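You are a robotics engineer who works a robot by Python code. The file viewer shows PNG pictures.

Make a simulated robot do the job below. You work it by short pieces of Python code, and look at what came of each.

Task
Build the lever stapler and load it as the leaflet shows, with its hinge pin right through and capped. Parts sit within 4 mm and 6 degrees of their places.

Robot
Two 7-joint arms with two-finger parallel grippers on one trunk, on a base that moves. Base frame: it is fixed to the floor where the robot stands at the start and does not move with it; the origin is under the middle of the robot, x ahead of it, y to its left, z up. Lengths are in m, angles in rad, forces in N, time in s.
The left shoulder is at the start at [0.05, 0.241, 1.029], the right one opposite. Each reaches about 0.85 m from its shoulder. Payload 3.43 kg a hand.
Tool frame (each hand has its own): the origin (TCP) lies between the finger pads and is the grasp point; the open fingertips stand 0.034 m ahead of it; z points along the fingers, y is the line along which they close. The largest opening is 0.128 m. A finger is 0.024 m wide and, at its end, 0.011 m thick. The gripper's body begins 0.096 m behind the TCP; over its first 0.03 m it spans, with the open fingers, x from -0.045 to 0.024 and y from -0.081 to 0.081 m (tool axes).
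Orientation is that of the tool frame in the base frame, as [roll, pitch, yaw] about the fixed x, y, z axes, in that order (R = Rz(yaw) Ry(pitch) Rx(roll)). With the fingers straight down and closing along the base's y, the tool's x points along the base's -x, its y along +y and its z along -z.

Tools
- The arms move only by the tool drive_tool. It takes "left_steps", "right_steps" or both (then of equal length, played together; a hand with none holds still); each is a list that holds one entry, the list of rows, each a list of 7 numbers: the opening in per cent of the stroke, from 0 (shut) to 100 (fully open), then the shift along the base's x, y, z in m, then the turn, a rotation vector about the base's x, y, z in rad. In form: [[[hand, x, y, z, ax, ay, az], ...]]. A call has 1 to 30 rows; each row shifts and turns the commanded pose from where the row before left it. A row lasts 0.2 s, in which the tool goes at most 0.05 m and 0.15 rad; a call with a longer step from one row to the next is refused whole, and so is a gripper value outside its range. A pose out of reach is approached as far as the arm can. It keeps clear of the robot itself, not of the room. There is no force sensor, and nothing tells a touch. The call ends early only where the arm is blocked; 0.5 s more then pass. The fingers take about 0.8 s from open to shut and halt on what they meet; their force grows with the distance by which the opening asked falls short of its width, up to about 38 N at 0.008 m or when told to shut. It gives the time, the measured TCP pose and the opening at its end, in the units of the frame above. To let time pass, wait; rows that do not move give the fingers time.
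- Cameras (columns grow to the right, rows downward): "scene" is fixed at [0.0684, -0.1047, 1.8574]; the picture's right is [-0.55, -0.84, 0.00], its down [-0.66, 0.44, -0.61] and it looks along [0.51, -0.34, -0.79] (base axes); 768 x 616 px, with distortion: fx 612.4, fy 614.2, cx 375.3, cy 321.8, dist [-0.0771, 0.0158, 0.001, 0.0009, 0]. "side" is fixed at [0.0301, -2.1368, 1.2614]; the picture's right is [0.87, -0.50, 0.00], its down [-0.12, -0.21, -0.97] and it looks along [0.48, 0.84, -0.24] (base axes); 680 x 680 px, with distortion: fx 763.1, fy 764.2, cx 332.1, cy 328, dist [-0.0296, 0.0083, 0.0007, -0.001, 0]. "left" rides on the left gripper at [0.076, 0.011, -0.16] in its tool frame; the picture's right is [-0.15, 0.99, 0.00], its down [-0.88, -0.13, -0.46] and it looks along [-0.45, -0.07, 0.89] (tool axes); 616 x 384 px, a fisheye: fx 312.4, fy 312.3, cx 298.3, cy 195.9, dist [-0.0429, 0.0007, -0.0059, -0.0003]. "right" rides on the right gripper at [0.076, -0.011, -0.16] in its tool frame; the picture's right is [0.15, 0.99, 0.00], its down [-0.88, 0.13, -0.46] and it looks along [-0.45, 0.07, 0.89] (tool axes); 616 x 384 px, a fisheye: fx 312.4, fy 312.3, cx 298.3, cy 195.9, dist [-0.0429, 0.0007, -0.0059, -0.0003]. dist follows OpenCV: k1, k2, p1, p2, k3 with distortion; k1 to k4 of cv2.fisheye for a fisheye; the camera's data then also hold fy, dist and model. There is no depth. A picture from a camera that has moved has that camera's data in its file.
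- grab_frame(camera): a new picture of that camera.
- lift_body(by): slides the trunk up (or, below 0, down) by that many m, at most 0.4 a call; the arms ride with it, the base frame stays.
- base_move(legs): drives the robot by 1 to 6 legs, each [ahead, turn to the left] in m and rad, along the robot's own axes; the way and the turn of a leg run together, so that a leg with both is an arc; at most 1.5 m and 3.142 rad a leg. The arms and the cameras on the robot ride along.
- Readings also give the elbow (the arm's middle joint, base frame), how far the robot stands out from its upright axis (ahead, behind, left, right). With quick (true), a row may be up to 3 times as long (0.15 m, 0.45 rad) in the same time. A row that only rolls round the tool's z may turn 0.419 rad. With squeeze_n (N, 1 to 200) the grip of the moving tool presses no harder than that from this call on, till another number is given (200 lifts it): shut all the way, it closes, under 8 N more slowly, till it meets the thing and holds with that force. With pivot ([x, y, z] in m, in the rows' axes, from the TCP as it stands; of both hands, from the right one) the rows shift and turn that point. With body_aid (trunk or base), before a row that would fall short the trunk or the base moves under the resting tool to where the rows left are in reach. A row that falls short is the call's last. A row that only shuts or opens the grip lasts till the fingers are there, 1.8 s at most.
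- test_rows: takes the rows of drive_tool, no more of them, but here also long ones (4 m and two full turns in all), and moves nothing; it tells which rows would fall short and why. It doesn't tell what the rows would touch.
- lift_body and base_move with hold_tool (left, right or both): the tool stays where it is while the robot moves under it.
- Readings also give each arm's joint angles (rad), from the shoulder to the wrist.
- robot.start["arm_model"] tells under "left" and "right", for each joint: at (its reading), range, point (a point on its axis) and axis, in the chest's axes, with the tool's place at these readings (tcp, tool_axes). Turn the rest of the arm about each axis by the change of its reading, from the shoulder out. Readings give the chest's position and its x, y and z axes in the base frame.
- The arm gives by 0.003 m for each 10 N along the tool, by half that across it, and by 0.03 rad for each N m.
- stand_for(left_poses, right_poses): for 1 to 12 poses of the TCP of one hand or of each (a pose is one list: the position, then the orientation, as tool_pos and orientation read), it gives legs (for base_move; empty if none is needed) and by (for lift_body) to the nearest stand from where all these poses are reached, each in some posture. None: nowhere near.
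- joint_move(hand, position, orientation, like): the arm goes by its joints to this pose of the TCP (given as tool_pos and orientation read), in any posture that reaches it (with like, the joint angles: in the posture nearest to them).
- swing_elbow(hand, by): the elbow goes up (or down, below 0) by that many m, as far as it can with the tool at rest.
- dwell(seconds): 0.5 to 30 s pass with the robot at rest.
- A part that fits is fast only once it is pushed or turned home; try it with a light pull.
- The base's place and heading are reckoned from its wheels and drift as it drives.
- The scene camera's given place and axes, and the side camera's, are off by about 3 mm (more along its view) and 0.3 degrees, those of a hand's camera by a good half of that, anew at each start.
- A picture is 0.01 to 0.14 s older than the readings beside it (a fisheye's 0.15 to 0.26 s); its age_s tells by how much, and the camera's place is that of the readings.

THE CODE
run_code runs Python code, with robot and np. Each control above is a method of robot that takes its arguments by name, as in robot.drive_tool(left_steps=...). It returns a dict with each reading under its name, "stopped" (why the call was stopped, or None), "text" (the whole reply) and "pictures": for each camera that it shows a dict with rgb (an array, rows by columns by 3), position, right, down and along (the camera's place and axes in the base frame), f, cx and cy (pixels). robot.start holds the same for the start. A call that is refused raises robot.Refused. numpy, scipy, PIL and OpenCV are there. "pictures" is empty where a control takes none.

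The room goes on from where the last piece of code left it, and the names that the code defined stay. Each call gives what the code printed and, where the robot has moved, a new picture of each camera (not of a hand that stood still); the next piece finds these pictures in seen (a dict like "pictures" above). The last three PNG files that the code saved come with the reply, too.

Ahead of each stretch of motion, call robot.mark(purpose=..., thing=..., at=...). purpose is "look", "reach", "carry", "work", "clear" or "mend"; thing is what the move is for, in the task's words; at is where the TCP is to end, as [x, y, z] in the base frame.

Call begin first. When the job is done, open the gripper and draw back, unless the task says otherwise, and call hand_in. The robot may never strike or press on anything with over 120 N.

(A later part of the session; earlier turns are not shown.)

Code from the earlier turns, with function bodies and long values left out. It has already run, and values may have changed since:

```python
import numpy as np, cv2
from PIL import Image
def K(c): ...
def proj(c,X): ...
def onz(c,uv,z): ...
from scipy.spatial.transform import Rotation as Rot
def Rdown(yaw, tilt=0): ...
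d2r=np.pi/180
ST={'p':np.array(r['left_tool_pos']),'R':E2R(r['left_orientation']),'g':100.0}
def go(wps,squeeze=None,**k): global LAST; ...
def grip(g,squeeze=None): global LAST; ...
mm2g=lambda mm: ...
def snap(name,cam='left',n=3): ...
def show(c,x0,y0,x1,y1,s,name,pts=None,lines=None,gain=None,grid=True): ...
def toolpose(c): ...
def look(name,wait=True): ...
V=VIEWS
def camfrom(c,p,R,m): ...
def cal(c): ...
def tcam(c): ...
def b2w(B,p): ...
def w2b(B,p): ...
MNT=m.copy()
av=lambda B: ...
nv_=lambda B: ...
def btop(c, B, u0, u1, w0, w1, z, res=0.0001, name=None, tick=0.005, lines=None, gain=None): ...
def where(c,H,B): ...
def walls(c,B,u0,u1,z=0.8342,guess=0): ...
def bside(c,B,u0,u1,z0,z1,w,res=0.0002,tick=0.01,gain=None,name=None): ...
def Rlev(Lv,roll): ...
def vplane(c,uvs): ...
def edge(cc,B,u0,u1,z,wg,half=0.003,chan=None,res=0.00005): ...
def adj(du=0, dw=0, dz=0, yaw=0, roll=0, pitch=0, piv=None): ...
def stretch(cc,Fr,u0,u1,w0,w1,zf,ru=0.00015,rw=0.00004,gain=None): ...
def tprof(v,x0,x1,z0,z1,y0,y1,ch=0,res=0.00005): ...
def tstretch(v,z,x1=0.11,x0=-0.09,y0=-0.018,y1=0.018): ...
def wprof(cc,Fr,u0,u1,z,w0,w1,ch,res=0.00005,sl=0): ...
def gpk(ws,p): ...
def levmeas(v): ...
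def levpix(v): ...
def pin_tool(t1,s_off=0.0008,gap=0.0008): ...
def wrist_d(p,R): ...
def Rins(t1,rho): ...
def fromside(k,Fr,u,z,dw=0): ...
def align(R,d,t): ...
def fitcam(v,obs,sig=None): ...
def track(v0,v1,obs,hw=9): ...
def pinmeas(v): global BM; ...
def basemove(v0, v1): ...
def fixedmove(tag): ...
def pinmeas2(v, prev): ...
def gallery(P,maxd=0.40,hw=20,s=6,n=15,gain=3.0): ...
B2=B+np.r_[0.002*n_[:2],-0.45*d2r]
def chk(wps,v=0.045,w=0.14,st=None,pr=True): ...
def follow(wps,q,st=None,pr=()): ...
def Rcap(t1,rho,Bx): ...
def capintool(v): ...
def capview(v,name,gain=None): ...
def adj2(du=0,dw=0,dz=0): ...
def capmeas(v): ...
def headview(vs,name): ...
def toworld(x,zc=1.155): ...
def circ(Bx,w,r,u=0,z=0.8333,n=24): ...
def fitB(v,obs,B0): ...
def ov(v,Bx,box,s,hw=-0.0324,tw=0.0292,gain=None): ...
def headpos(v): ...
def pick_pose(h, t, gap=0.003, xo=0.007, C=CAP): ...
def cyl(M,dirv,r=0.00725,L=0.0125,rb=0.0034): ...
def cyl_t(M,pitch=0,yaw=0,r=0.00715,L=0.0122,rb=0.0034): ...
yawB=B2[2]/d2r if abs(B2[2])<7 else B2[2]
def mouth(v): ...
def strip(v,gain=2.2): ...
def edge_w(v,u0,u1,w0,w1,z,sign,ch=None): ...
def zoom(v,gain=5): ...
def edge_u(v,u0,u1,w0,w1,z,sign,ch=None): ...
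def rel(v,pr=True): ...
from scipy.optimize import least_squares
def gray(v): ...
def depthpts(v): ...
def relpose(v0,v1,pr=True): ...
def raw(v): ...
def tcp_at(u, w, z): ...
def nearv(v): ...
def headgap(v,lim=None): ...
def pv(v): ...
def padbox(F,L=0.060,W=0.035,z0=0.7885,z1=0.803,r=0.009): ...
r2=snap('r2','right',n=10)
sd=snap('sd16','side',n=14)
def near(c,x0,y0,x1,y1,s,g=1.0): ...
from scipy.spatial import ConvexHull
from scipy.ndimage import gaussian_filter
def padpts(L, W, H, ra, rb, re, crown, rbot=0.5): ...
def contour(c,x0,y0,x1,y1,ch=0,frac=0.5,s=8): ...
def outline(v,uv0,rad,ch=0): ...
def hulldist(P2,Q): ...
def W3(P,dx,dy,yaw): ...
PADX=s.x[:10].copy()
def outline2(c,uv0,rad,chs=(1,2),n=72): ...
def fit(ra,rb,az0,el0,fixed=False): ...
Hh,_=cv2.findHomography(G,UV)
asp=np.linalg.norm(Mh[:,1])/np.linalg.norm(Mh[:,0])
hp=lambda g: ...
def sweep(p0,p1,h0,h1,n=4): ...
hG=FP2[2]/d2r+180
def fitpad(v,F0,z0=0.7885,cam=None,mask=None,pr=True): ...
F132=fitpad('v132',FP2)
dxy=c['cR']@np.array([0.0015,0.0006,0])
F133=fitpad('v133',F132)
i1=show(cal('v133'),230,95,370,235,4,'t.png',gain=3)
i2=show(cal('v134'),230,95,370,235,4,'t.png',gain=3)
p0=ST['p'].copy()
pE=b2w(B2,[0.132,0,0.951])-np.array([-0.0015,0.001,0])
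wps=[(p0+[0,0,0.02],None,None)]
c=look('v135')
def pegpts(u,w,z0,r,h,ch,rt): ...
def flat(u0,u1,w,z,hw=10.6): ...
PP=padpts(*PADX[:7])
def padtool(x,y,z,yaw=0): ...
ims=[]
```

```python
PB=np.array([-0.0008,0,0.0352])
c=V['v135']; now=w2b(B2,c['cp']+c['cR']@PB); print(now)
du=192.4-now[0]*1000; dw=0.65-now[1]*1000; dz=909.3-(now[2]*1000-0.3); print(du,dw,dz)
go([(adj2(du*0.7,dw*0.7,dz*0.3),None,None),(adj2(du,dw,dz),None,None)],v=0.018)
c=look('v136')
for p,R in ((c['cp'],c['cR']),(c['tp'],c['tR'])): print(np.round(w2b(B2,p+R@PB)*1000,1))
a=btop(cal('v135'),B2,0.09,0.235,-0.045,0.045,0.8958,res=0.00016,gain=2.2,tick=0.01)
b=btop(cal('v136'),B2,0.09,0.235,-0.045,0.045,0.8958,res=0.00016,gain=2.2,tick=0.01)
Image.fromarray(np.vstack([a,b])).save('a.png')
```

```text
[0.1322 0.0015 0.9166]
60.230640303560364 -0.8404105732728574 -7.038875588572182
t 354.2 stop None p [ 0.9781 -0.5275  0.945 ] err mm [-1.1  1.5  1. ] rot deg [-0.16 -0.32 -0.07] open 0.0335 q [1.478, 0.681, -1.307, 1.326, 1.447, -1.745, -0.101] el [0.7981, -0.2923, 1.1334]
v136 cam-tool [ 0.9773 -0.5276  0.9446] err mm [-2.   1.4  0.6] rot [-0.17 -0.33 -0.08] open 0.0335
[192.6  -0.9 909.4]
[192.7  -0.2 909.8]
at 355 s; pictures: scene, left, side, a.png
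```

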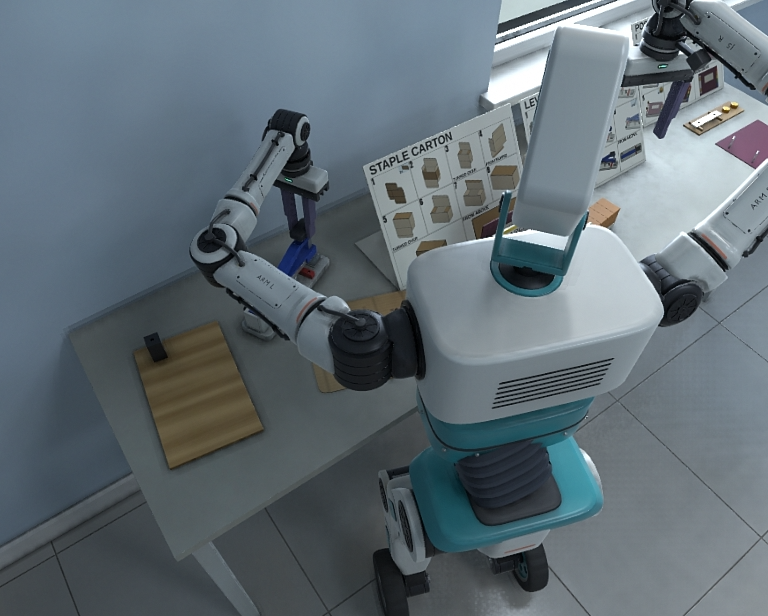

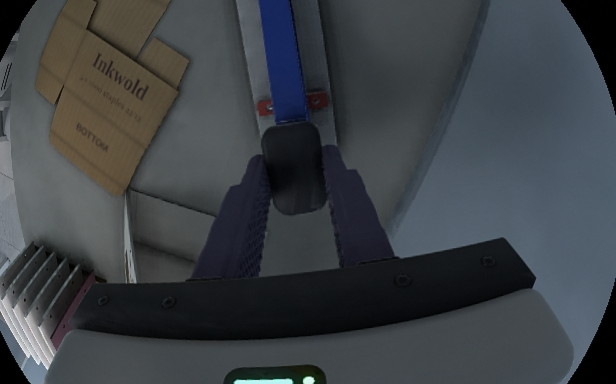

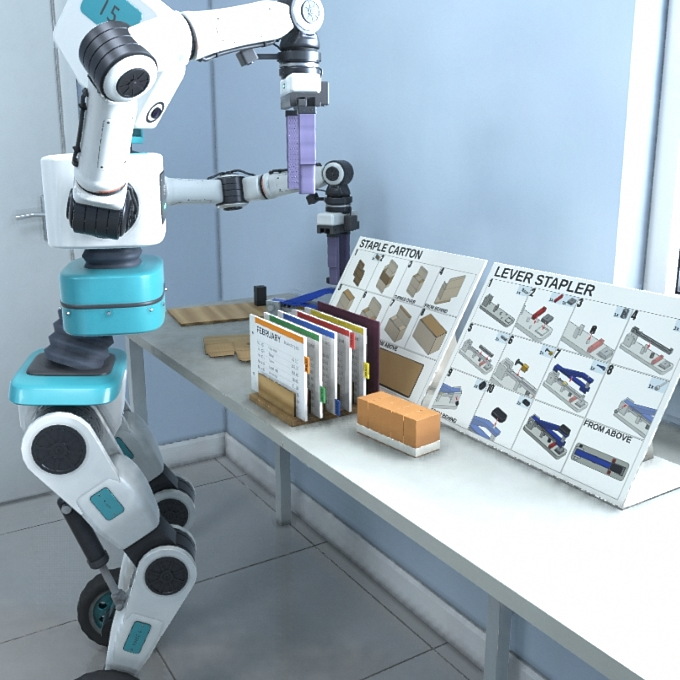

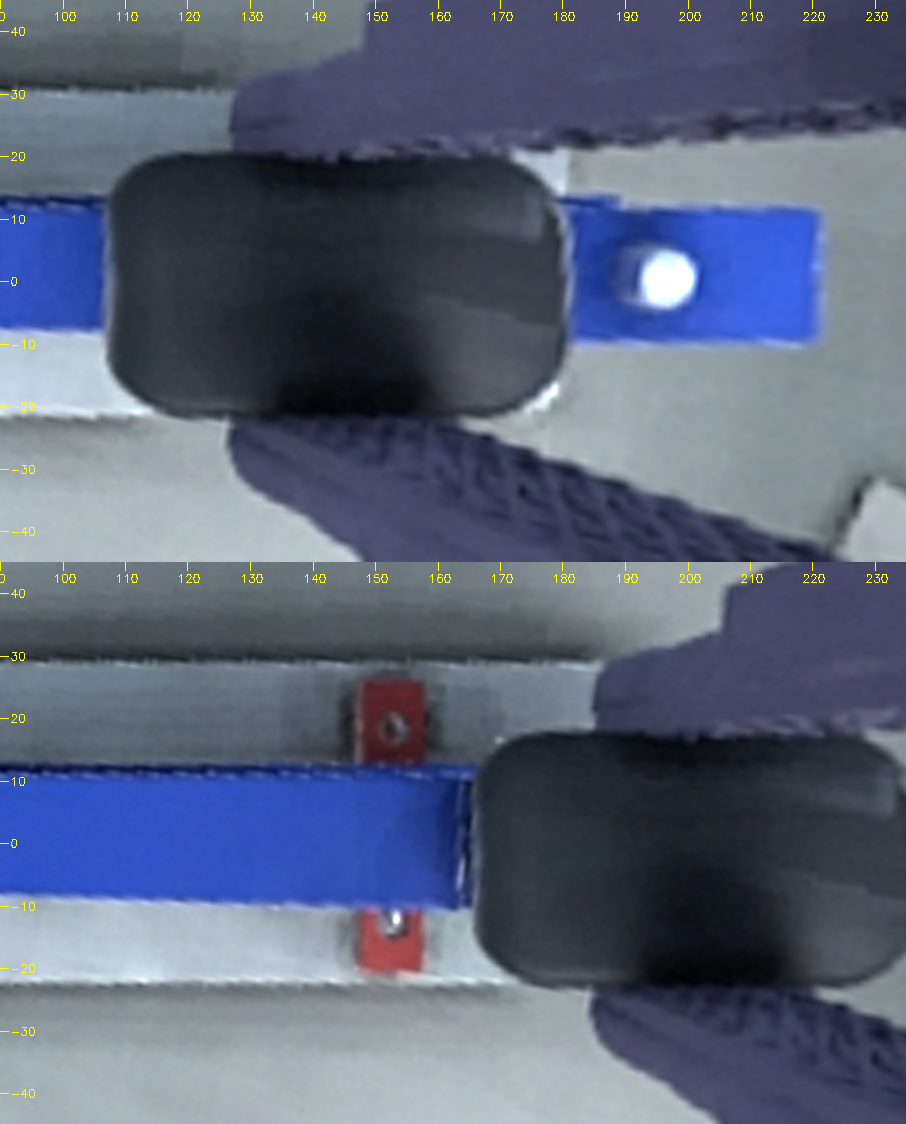

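```python
sA=snap('sd17','side',n=5)
def levertop(c,cols=(312,326)):
    f=c['f32']; b=(f[...,2]-f[...,0])/(f.sum(2)+1); out=[]
    for x in range(*cols):
        col=f[280:300,x,0]; g=-np.gradient(col); i=np.argmax(g); lo=max(i-2,0); w_=np.clip(g[lo:i+3],0,None); out.append(280+(np.arange(lo,i+3)[:len(w_)]*w_).sum()/w_.sum())
    return np.array(out)
L0=levertop(sA); print(np.round(L0,1), np.round((levertop(sd)-L0).mean(),2))
go([(adj2(0,0.6,-3),None,None),(adj2(0,0.6,-9.5),None,None)],v=0.003,smooth=False)
c=look('v137'); sB=snap('sd18','side',n=5)
for p,R in ((c['cp'],c['cR']),(c['tp'],c['tR'])): print(np.round(w2b(B2,p+R@PB)*1000,1))
print('lever sank px',np.round((levertop(sB)-L0).mean(),2))
def hv(v): return btop(cal(v),B2,0.13,0.20,-0.03,0.03,0.8958,res=0.00013,gain=2.2,tick=0.005)
Image.fromarray(np.hstack([hv('v136'),hv('v137')])).save('a.png')
Image.fromarray(np.hstack([show(s_,295,268,355,312,9,'t.png',gain=1.2) for s_ in (sA,sB)])).save('b.png')
```

```text
[291.9 291.6 291.2 291.  290.6 290.3 289.9 289.6 289.3 288.9 288.7 288.4 288.1 287.9] 0.0
t 355.9 stop None p [ 0.9773 -0.5273  0.9375] err mm [-2.5  1.4  3. ] rot deg [-0.33 -0.47 -0.07] open 0.0335 q [1.463, 0.684, -1.309, 1.33, 1.438, -1.728, -0.103] el [0.7936, -0.2916, 1.1275]
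v137 cam-tool [ 0.9778 -0.5273  0.9382] err mm [-2.   1.4  3.7] rot [-0.27 -0.37  0.  ] open 0.0335
[192.7  -0.4 903. ]
[192.5  -0.8 902.3]
lever sank px 0.1
at 356 s; pictures: scene, left, side, a.png, t.png, b.png
```

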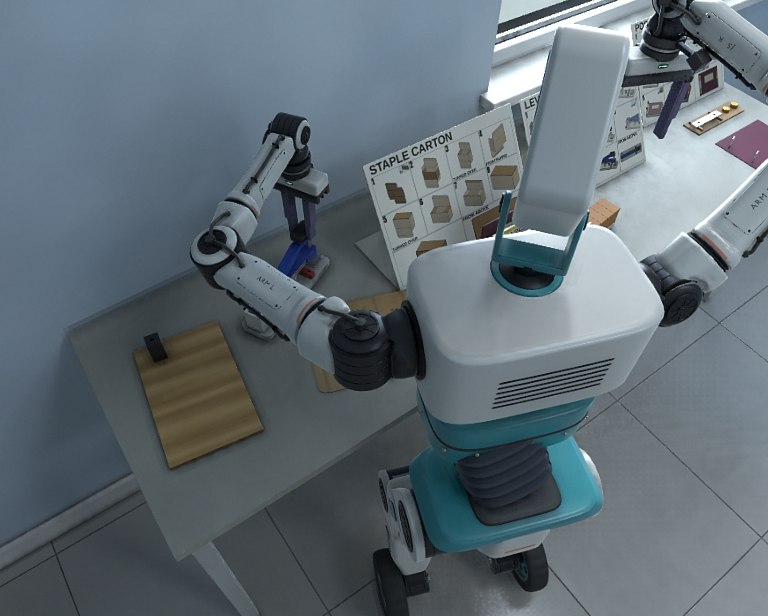

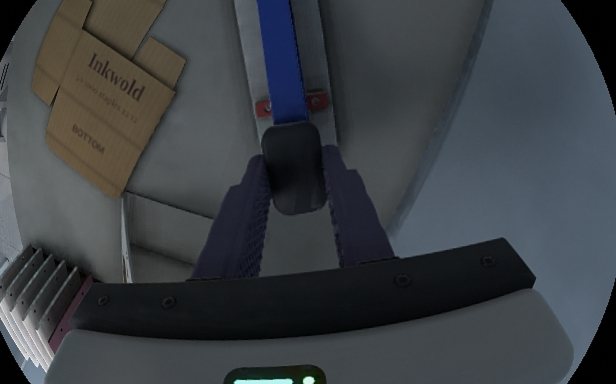

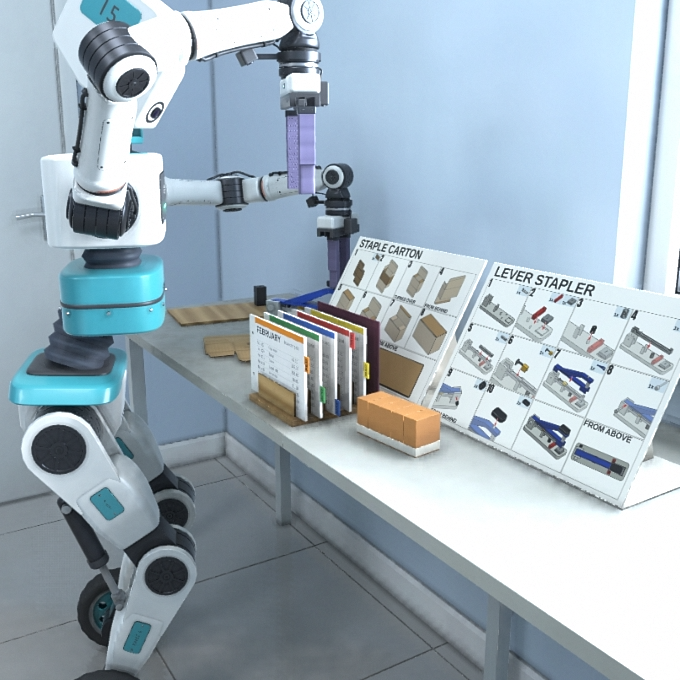

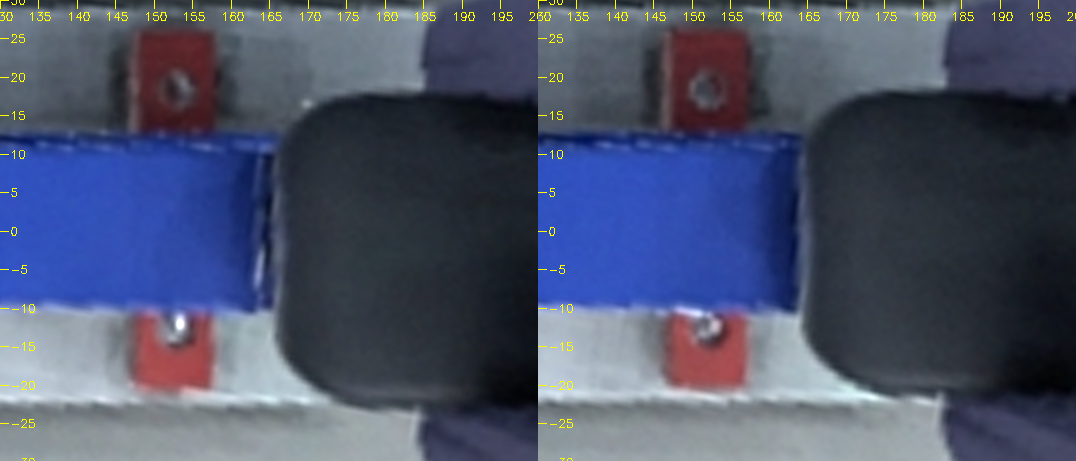

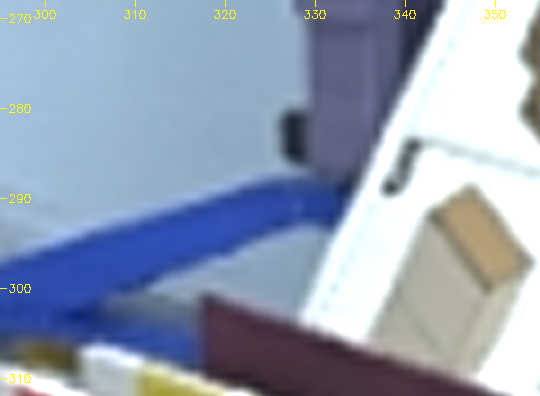

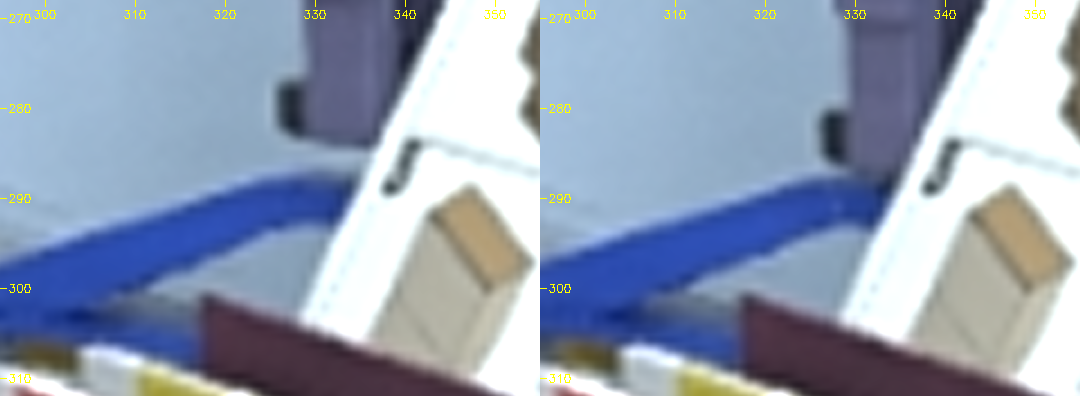

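```python
sd=snap('sd19','side',n=14)
fs=(sd['f32']+V['sd16']['f32']*sd['f32'][380:500,480:640].mean()/V['sd16']['f32'][380:500,480:640].mean())/2
def cell(c0,r0,c1,r1,S=1000):
    T=np.array([[1/S,0,c0],[0,1/(S*asp),r0],[0,0,1]])
    return cv2.warpPerspective(fs,Hh@T,(int((c1-c0)*S),int((r1-r0)*S*asp)),flags=cv2.INTER_CUBIC|cv2.WARP_INVERSE_MAP)
A_=cell(3,2.35,4,2.8); B_=cell(1,2.3,2,3.0); C_=cell(2,2.15,3,2.6)
def grid(im):
    im=np.clip(im,0,255).astype(np.uint8).copy()
    for x in range(0,im.shape[1],50): cv2.line(im,(x,0),(x,10),(255,0,0),1); cv2.putText(im,str(x),(x-12,24),0,0.4,(255,0,0),1)
    return im
Image.fromarray(np.vstack([grid(A_),grid(B_)])).save('a.png'); Image.fromarray(grid(C_)).save('b.png')
```

```text
at 356 s; pictures: a.png, b.png
```

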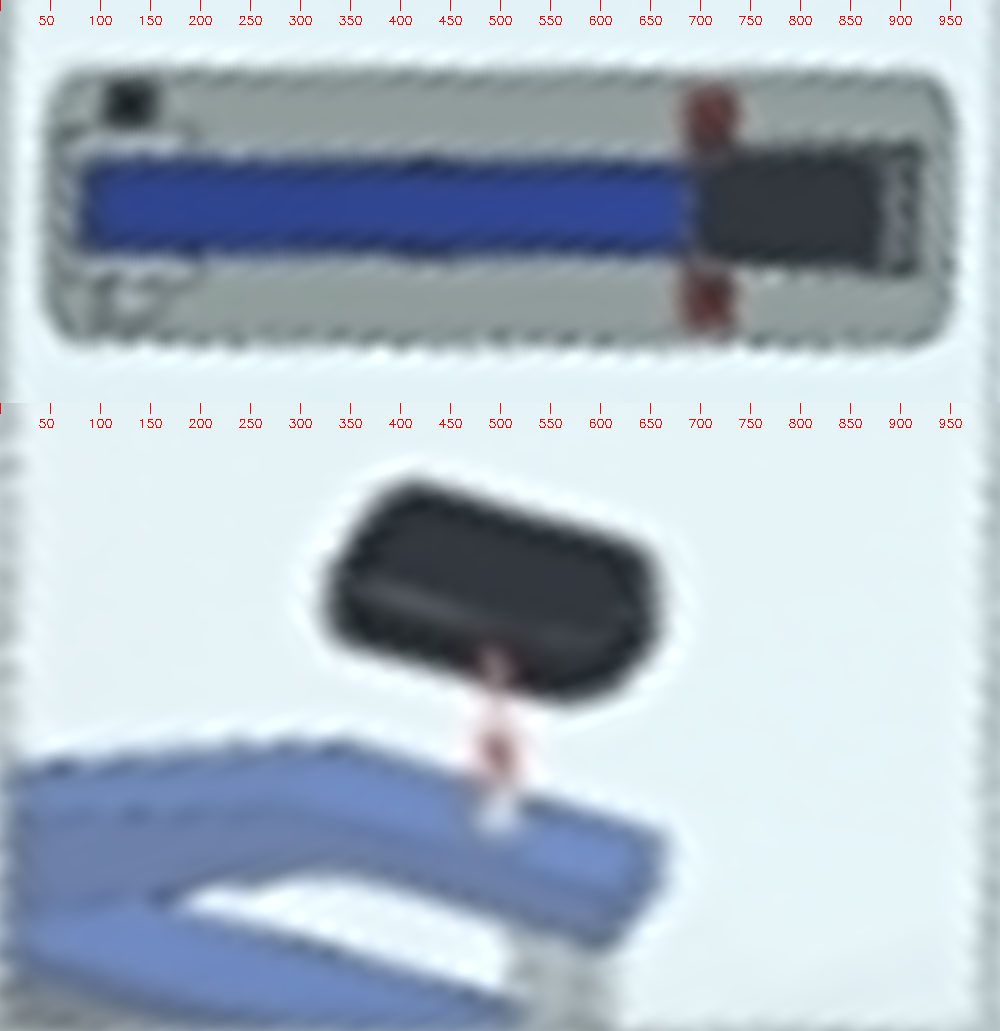

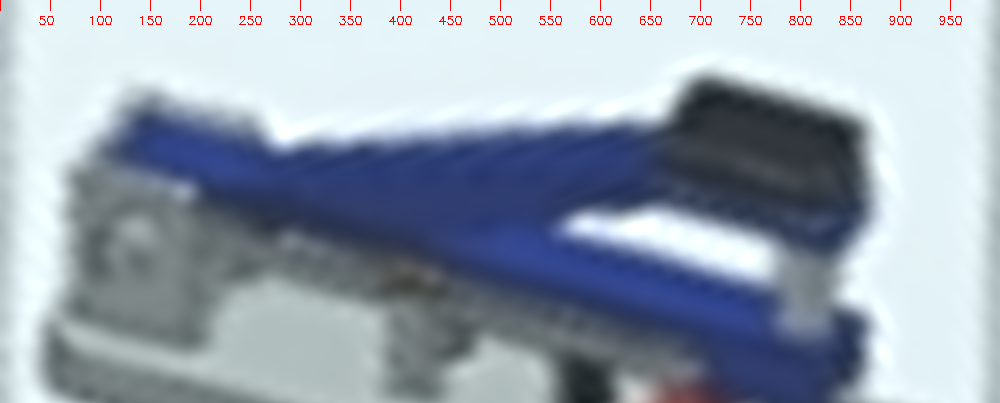

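```python
def shift(a,b,box):
    x0,y0,x1,y1=box; A=a['f32'][y0-4:y1+4,x0-4:x1+4].astype(np.float32); Bm=b['f32'][y0-4:y1+4,x0-4:x1+4].astype(np.float32)
    def f(x):
        M=np.array([[1,0,-x[0]],[0,1,-x[1]]],float); 
        from scipy.ndimage import shift as sh
        W_=np.dstack([sh(Bm[...,i],(-x[1],-x[0]),order=3,mode='nearest') for i in range(3)])
        return (W_[4:-4,4:-4]*x[2]-A[4:-4,4:-4]).ravel()
    best=min((least_squares(f,[0,y,1]) for y in (0,3)),key=lambda s:s.cost); return np.round(best.x,2)
print('gripper',shift(sA,sB,(318,205,358,232)),'lever',shift(sA,sB,(305,288,322,298)),'leaflet',shift(sA,sB,(370,240,420,262)))
P=b2w(B2,[0.193,0,0.95]); print('px per mm',(proj(sB,P-[0,0,0.01])-proj(sB,P))/10)
# hand camera: move from v136 to v137 from the carton blank and the leaflet's foot
def relpose2(v0,v1,PT=PB):
    k=cal(v0); g0=gray(v0); g1=gray(v1); g1=np.clip(g1*(g0[:230].mean()/g1[:230].mean()),0,255).astype(np.uint8)
    m=np.zeros_like(g0); m[8:200,30:215]=255; m[85:120,252:335]=255
    pts=cv2.goodFeaturesToTrack(g0,120,0.02,5,mask=m,blockSize=5)[:,0]
    X=np.array([onz(k,uv,0.81 if uv[0]>240 else 0.783) for uv in pts]); p0,R0=toolpose(V[v0])
    q,st,er=cv2.calcOpticalFlowPyrLK(g0,g1,pts,proj(cal(v1),X).astype(np.float32),winSize=(11,11),maxLevel=1,flags=cv2.OPTFLOW_USE_INITIAL_FLOW,criteria=(3,50,0.001))
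    ok=st[:,0]>0; M0=p0+R0@PT; dr=Rot.from_matrix(toolpose(V[v1])[1]@R0.T).as_rotvec()*1e3
    def f(x):
        R=Rot.from_rotvec(x[3:]*1e-3).as_matrix()@R0; p=M0+(av(B2)*x[0]+nv_(B2)*x[1]+[0,0,x[2]])*1e-3-R@PT
        return np.r_[(proj(camfrom(V[v1],p,R,MNT),X[ok])-q[ok]).ravel(),(x[3:]-dr)*0.3]
    s=least_squares(f,np.zeros(6),loss='soft_l1',f_scale=0.2); print(v0,v1,'moved',np.round(s.x[:3],2),'rot',np.round(s.x[3:],1),ok.sum(),np.round(np.median(abs(s.fun)),2)); return s.x
relpose2('v136','v137')
r3=snap('r3','right',n=8)
uv=proj(r3,b2w(B2,[0.19,0,0.89]))[0]; print(uv)
x0,y0=int(uv[0])-35,int(uv[1])-35
Image.fromarray(np.hstack([show(r2,x0,y0,x0+70,y0+70,8,'t.png',gain=2.2),show(r3,x0,y0,x0+70,y0+70,8,'t.png',gain=2.2)])).save('a.png')
sc=snap('sc9','scene',n=8)
Image.fromarray(np.hstack([show(V['sc8'],280,215,330,275,10,'t.png',gain=2.2),show(sc,280,215,330,275,10,'t.png',gain=2.2)])).save('b.png')
```

```text
gripper [0.   3.19 1.  ] lever [ 0.15 -0.    0.99] leaflet [0. 0. 1.]
px per mm [[-0.0011  0.3997]]
v136 v137 moved [ 0.38  0.5  -8.01] rot [-3.2 -1.4  0.4] 105 0.13
[533.7515 229.8209]
at 356 s; pictures: a.png, t.png, b.png
```

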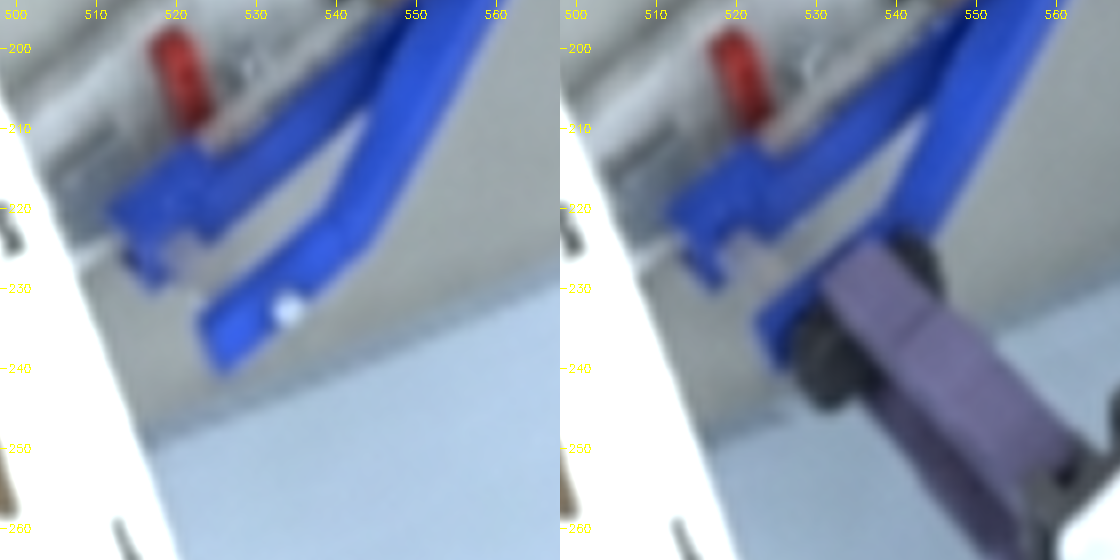

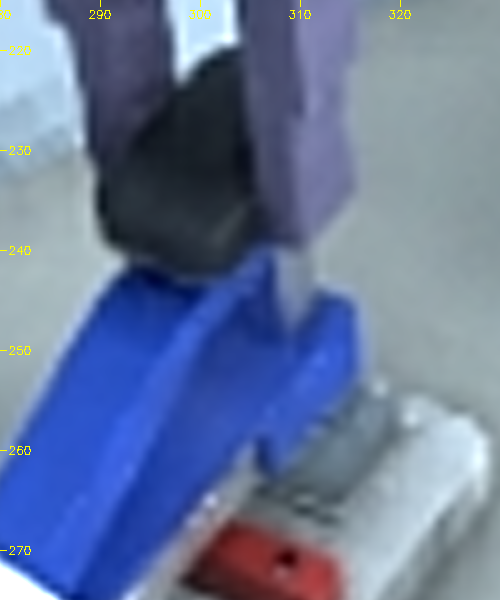

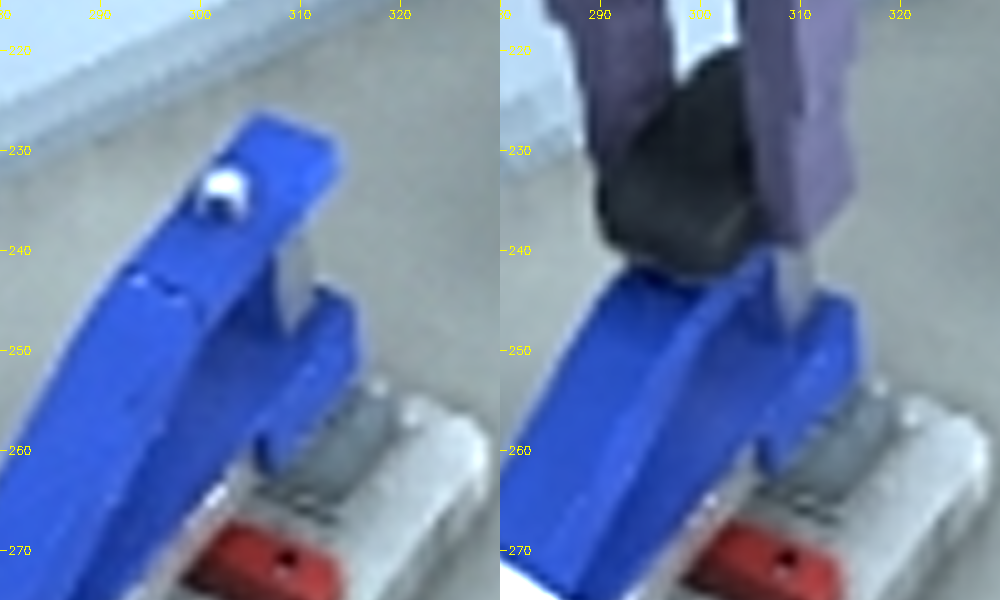

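```python
robot.mark(purpose='work', thing='pad', at=[float(x) for x in b2w(B2,[0.192,0,0.931])])
go([(adj2(0,0,-3.0),None,None)],v=0.0015)
c=look('v138'); sC=snap('sd20','side',n=5)
for p,R in ((c['cp'],c['cR']),(c['tp'],c['tR'])): print(np.round(w2b(B2,p+R@PB)*1000,1))
print('gripper',shift(sB,sC,(318,205,358,232)),'lever',shift(sA,sC,(305,288,322,298)))
relpose2('v137','v138');
Image.fromarray(np.hstack([hv('v137'),hv('v138')])).save('a.png')
Image.fromarray(np.hstack([show(s_,295,268,355,312,9,'t.png',gain=1.2) for s_ in (sB,sC)])).save('b.png')
```

```text
t 357.3 stop None p [ 0.9789 -0.5276  0.9378] err mm [-0.9  1.1  6.3] rot deg [-0.49 -0.42 -0.07] open 0.0335 q [1.461, 0.686, -1.307, 1.328, 1.438, -1.726, -0.106] el [0.798, -0.2899, 1.1261]
v138 cam-tool [ 0.9784 -0.5283  0.937 ] err mm [-1.3  0.4  5.5] rot [-0.39 -0.46  0.02] open 0.0335
[194.   -0.2 901.8]
[193.7   0.5 902.6]
gripper [ 0.11 -0.02  0.99] lever [ 0.19 -0.    1.01]
v137 v138 moved [-0.22  0.53  0.2 ] rot [-1.7 -2.   0.1] 92 0.08
at 358 s; pictures: scene, side, a.png, t.png, b.png
```

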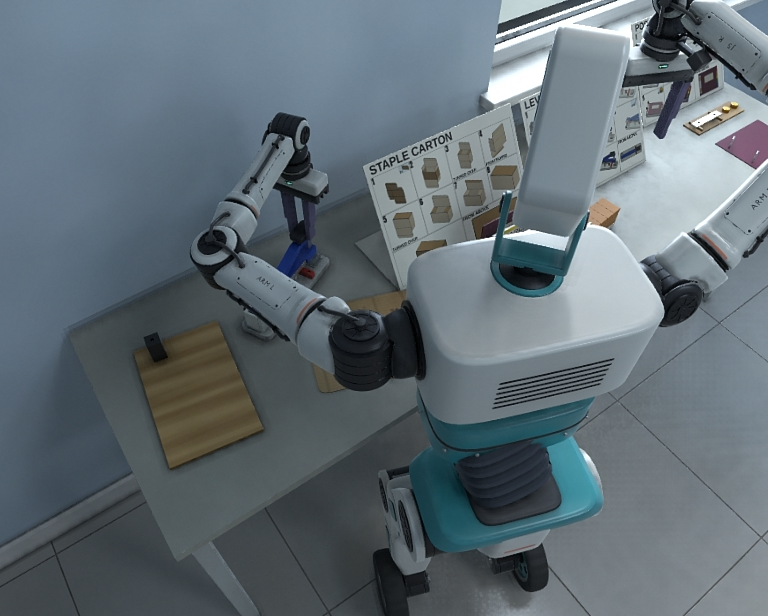

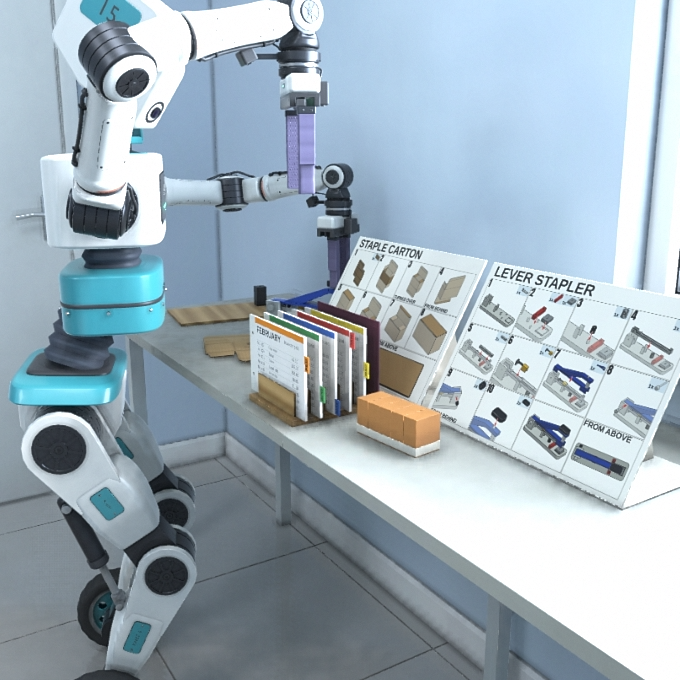

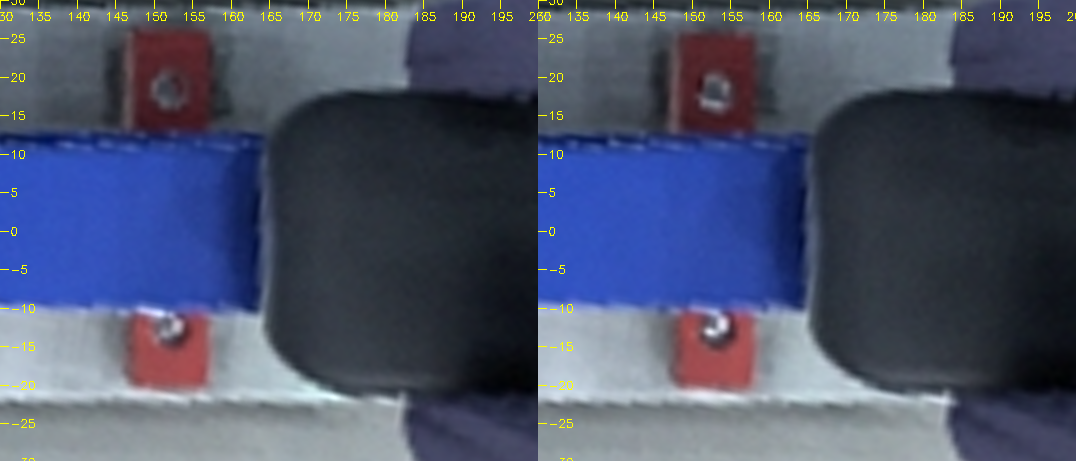

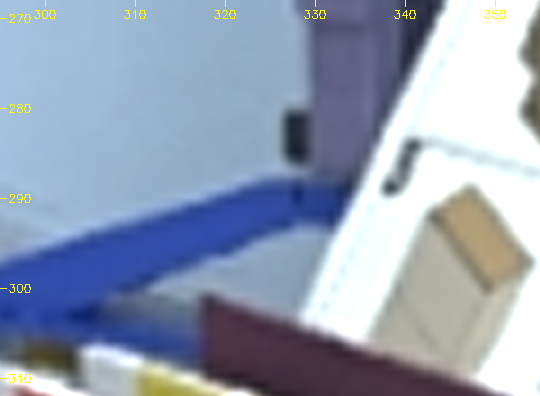

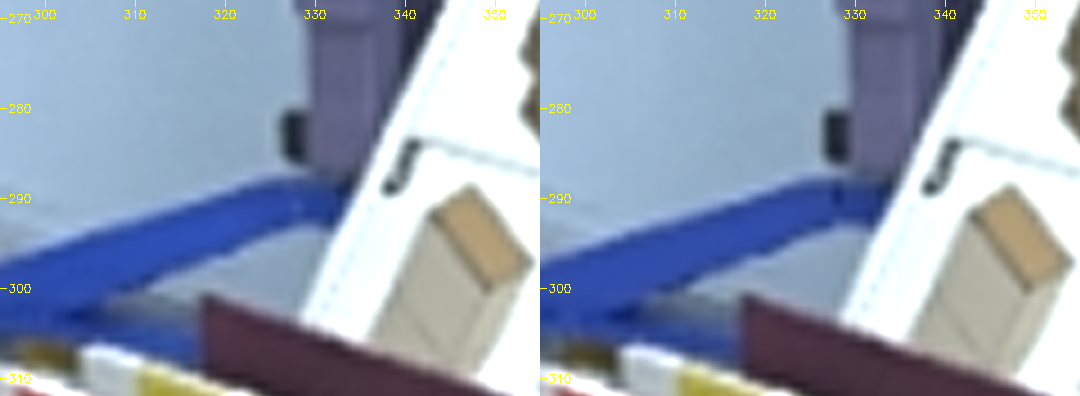

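```python
sc=snap('sc10','scene',n=8); r4=snap('r4','right',n=8)
def padworld(u,w,z):  # round end toward the nose
    return np.array([b2w(B2,[(u-p[0])*1e-3,(w-p[1])*1e-3,(z+p[2])*1e-3]) for p in PP])
def over(c,off,box,s,pad=None,peg=True,gain=2.2):
    x0,y0,x1,y1=box; im=show(c,x0,y0,x1,y1,s,'t.png',gain=gain)
    def poly(P,col,hull=False):
        P2=proj(c,np.array(P))+off
        if hull: P2=P2[ConvexHull(P2).vertices]
        cv2.polylines(im,[((P2-[x0,y0])*s*16).astype(np.int32)],True,col,1,cv2.LINE_AA,4)
    poly(flat(164.0,220.6,-0.1,895.8),(0,255,0))
    poly([b2w(B2,[u*1e-3,w*1e-3,0.810]) for u,w in ((160.3,-33),(175,-33),(175,33),(160.3,33))],(255,255,0))
    if peg: poly(pegpts(192.4,-0.2,895.8,5.0,7.5,2.2,3.2),(255,0,0),True)
    if pad: poly(padworld(*pad),(255,128,0),True)
    return im
for nm,c0,uv in (('sc',V['sc8'],(302.3,234.0)),('r',r2,(534.0,232.6))):
    print(nm,np.array(uv)-proj(c0,b2w(B2,[0.1924,-0.0002,0.900]))[0])
o1=np.array((302.3,234.3))-proj(V['sc8'],b2w(B2,[0.1924,-0.0002,0.8995]))[0]
o2=np.array((534.0,232.4))-proj(r2,b2w(B2,[0.1924,-0.0002,0.8995]))[0]
Image.fromarray(np.hstack([over(V['sc8'],o1,(282,215,322,275),13),over(sc,o1,(282,215,322,275),13,pad=(192.7,0,901.8),peg=False)])).save('a.png')
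o3=o2+proj(r2,b2w(B2,[0.19,0,0.89]))[0]-proj(r4,b2w(B2,[0.19,0,0.89]))[0]+shift(r2,r4,(508,195,526,228))[:2]
Image.fromarray(np.hstack([over(r2,o2,(510,195,555,255),12),over(r4,o3,(510,195,555,255),12,pad=(192.7,0,901.8),peg=False)])).save('b.png')
```

```text
sc [-7.468   2.5406]
r [-0.5783  0.4543]
at 358 s; pictures: a.png, t.png, b.png
```

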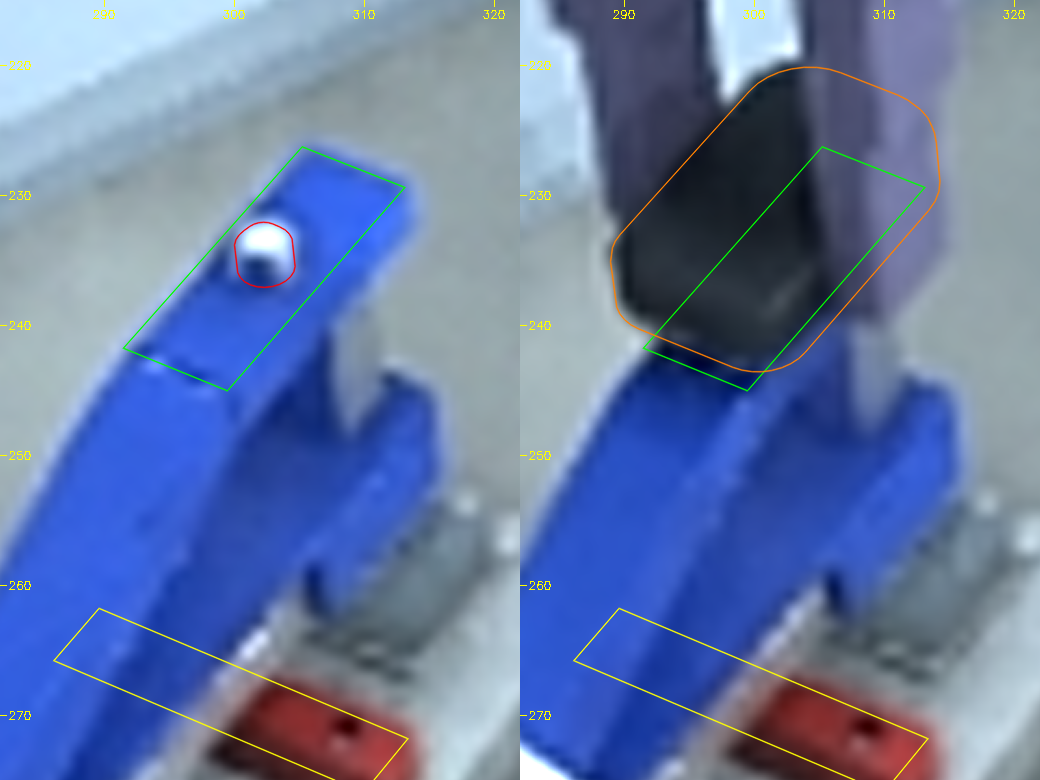

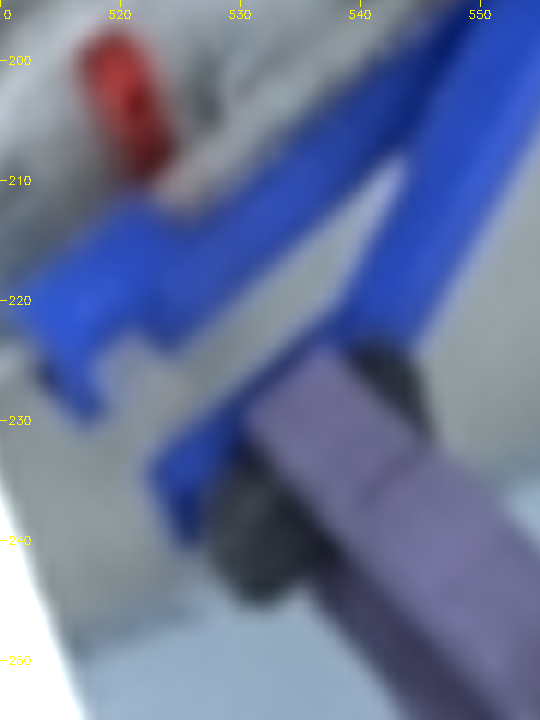

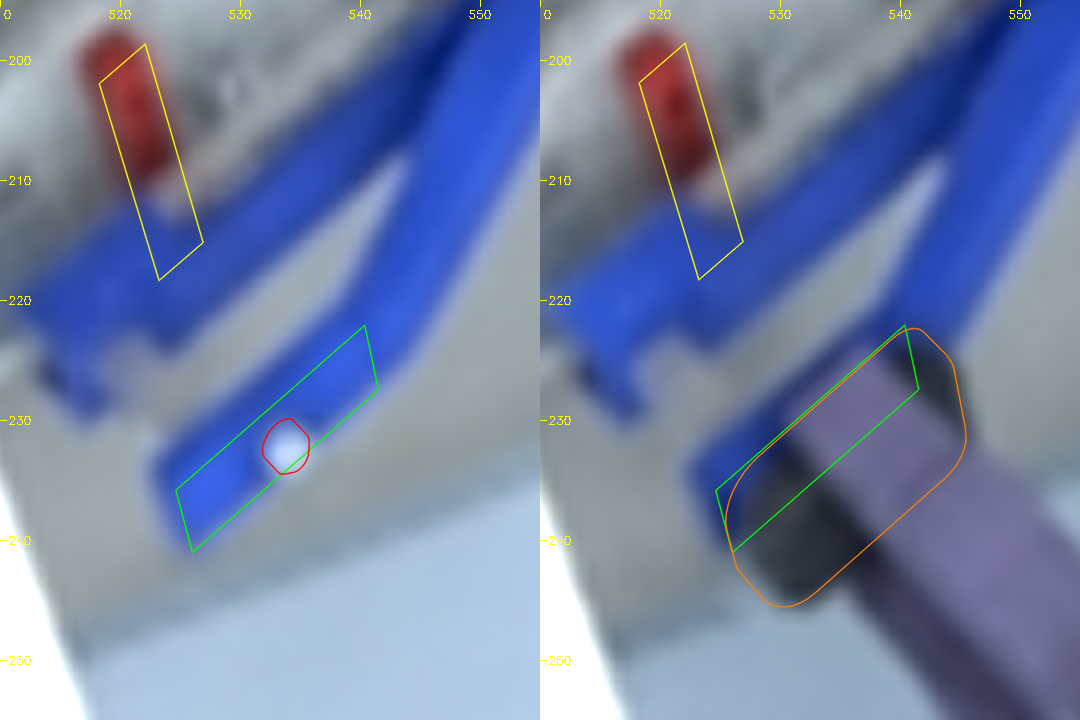

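```python
R0_=ST['R'].copy(); Rz=lambda a: Rot.from_euler('z',a*d2r).as_matrix()
go([(adj2(0,0,-0.5),Rz(6)@R0_,None),(adj2(0,0,-1.0),Rz(-6)@R0_,None),(adj2(0,0,-1.5),R0_,None)],v=0.002,w=0.045,smooth=False)
c=look('v139'); sD=snap('sd21','side',n=5)
for p,R in ((c['cp'],c['cR']),(c['tp'],c['tR'])): print(np.round(w2b(B2,p+R@PB)*1000,1))
print('gripper',shift(sC,sD,(318,205,358,232)),'lever',shift(sA,sD,(305,288,322,298)))
relpose2('v138','v139');
Image.fromarray(np.hstack([hv('v138'),hv('v139')])).save('a.png')
Image.fromarray(np.hstack([show(s_,295,268,355,312,9,'t.png',gain=1.2) for s_ in (sC,sD)])).save('b.png')
```

```text
t 360.3 stop None p [ 0.9789 -0.5285  0.9317] err mm [-0.9  0.2  1.7] rot deg [ 0.14 -0.42 -3.22] open 0.0338 q [1.449, 0.677, -1.304, 1.323, 1.422, -1.73, -0.161] el [0.7972, -0.2932, 1.1224]
v139 cam-tool [ 0.979  -0.5269  0.9316] err mm [-0.7  1.8  1.7] rot [ 0.17 -0.37 -2.87] open 0.0338
[192.7   1.  896.4]
[194.    0.3 896.6]
gripper [0.24 2.62 1.03] lever [ 0.01 -0.13  0.99]
v138 v139 moved [ 0.62  1.06 -5.28] rot [ 12.3   1.3 -51.8] 74 0.14
at 361 s; pictures: scene, left, side, a.png, t.png, b.png
```

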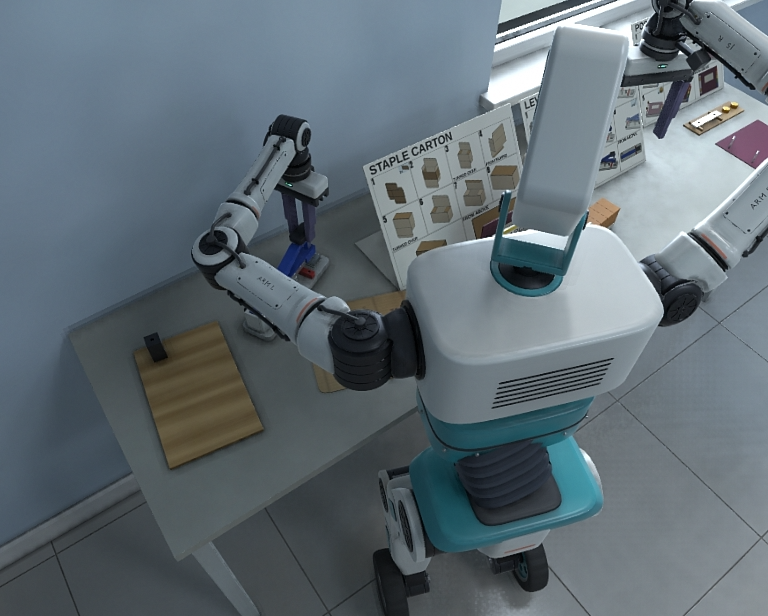

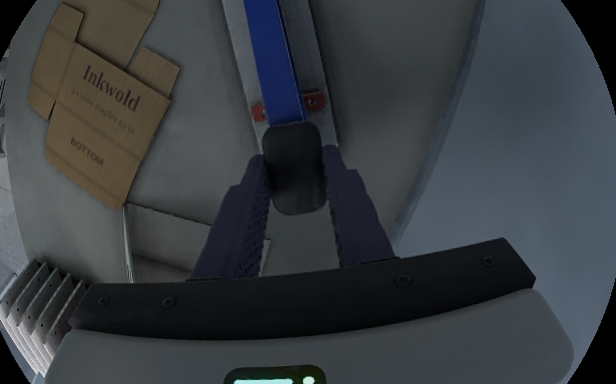

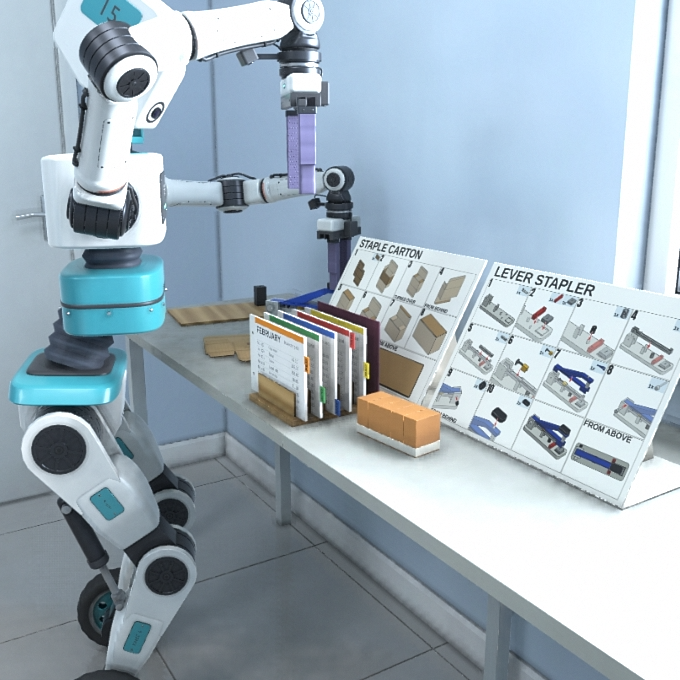

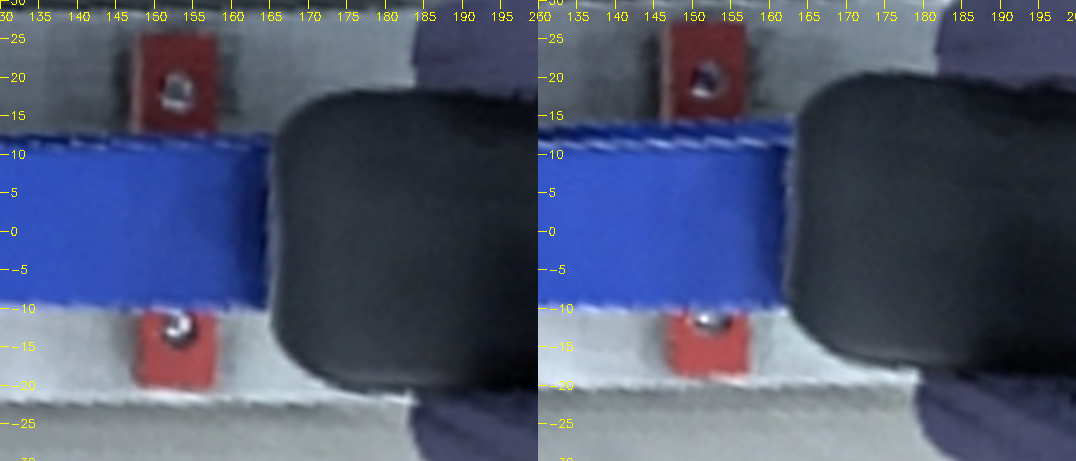

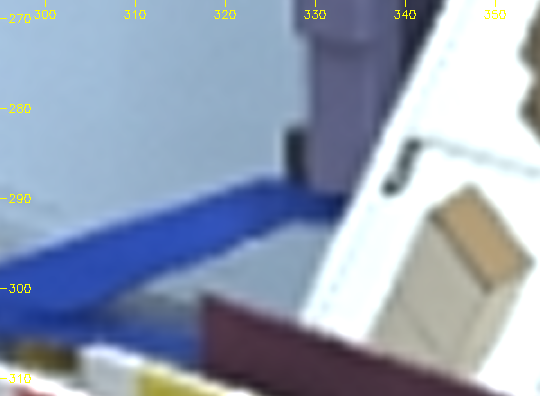

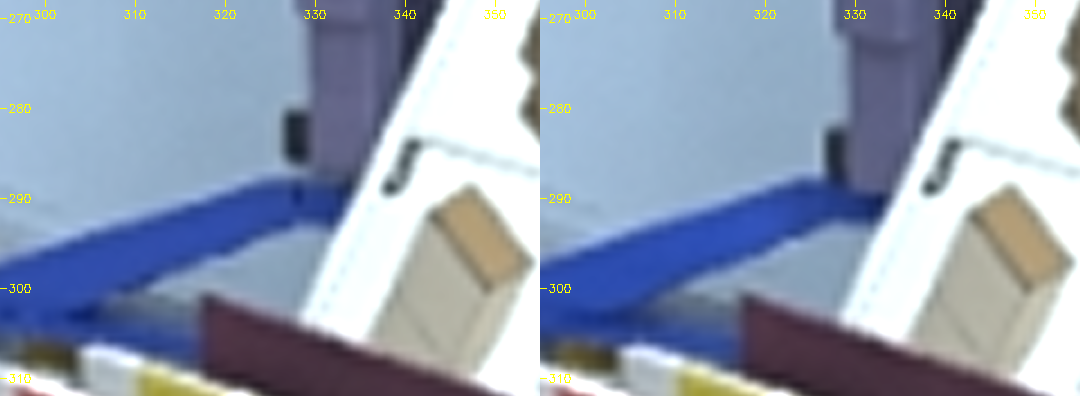

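```python
def lever_line(v):
    k=cal(v); out=[]
    for u in np.arange(0.095,0.158,0.008):
        z=0.8958-(0.164-u)*0.345
        e0=edge_w(v,u-0.003,u+0.003,-0.017,-0.004,z,+1,ch=0); out.append((u*1000,e0))
    out=np.array(out); p=np.polyfit(out[:,0],out[:,1],1); return np.arctan(p[0])/d2r,np.polyval(p,160),np.std(out[:,1]-np.polyval(p,out[:,0]))
def plate_line(v):
    out=[]
    for u in np.arange(0.09,0.15,0.008):
        out.append((u*1000,edge_w(v,u-0.003,u+0.003,-0.046,-0.028,0.798,-1),edge_w(v,u-0.003,u+0.003,0.028,0.046,0.798,+1)))
    out=np.array(out); return [(round(np.arctan(p[0])/d2r,2),round(np.polyval(p,160),1)) for p in (np.polyfit(out[:,0],out[:,i],1) for i in (1,2))]
def padfit_tool(v):
    k=tcam(v); P2=proj(k,padtool(-0.8,0,35.2)); uv=P2.mean(0)
    im=V[v]['f32'].sum(2).astype(np.float32); h=ConvexHull(P2); poly=P2[h.vertices]; pts=[]
    L=np.r_[0,np.cumsum(np.linalg.norm(np.diff(np.r_[poly,poly[:1]],axis=0),axis=1))]
    for t in np.arange(0,L[-1],2.0):
        i=np.searchsorted(L,t,side='right')-1; a,b=poly[i],poly[(i+1)%len(poly)]; q=a+(b-a)*(t-L[i])/(L[i+1]-L[i]); n_=np.array([(b-a)[1],-(b-a)[0]]); n_/=np.linalg.norm(n_)
        if n_@(q-uv)<0: n_=-n_
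        r=np.arange(-3,3,0.05); pr=cv2.remap(im,(q[0]+r*n_[0])[None].astype(np.float32),(q[1]+r*n_[1])[None].astype(np.float32),cv2.INTER_CUBIC)[0]
        g=np.gradient(gaussian_filter(pr,6)); j=np.argmax(g)
        if g[j]>0.8 and (q[1]<146 or q[1]>203): pts.append(q+r[j]*n_)
    pts=np.array(pts); s=least_squares(lambda x:hulldist(proj(k,padtool(x[0],x[1],35.2,x[2])),pts)-x[3],[-0.8,0,0,0],loss='soft_l1',f_scale=0.3)
    return np.round(s.x,2),len(pts)
for v in ('v136','v138','v139'):
    c=V[v]; hx=-c['cR'][:,0]; ty=np.arctan2(hx[1],hx[0])/d2r-yawB
    print(v,'tool yaw',round(ty,2),'lever',np.round(lever_line(v),2),'plate',plate_line(v),'pad in tool',padfit_tool(v))
btop(cal('v139'),B2,0.07,0.24,-0.045,0.045,0.8958,res=0.00016,gain=2.2,tick=0.01,name='a.png');
sc=snap('sc11','scene',n=6)
Image.fromarray(np.hstack([show(s_,235,210,335,345,5,'t.png',gain=2.0) for s_ in (V['sc10'],sc)])).save('b.png')
```

```text
v136 tool yaw -0.08 lever [  0.15 -10.53   0.1 ] plate [(np.float64(0.03), np.float64(-37.9)), (np.float64(-0.15), np.float64(37.7))] pad in tool (array([-0.66, -0.25,  0.08, -0.26]), 77)
v138 tool yaw 0.01 lever [  0.35 -10.35   0.08] plate [(np.float64(-0.08), np.float64(-38.7)), (np.float64(0.05), np.float64(37.2))] pad in tool (array([-0.96, -0.31,  0.41, -0.46]), 76)
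v139 tool yaw -2.87 lever [  1.08 -10.6    0.06] plate [(np.float64(0.73), np.float64(-38.4)), (np.float64(0.69), np.float64(37.6))] pad in tool (array([-0.94, -0.21,  1.25, -0.38]), 77)
at 361 s; pictures: a.png, t.png, b.png
```

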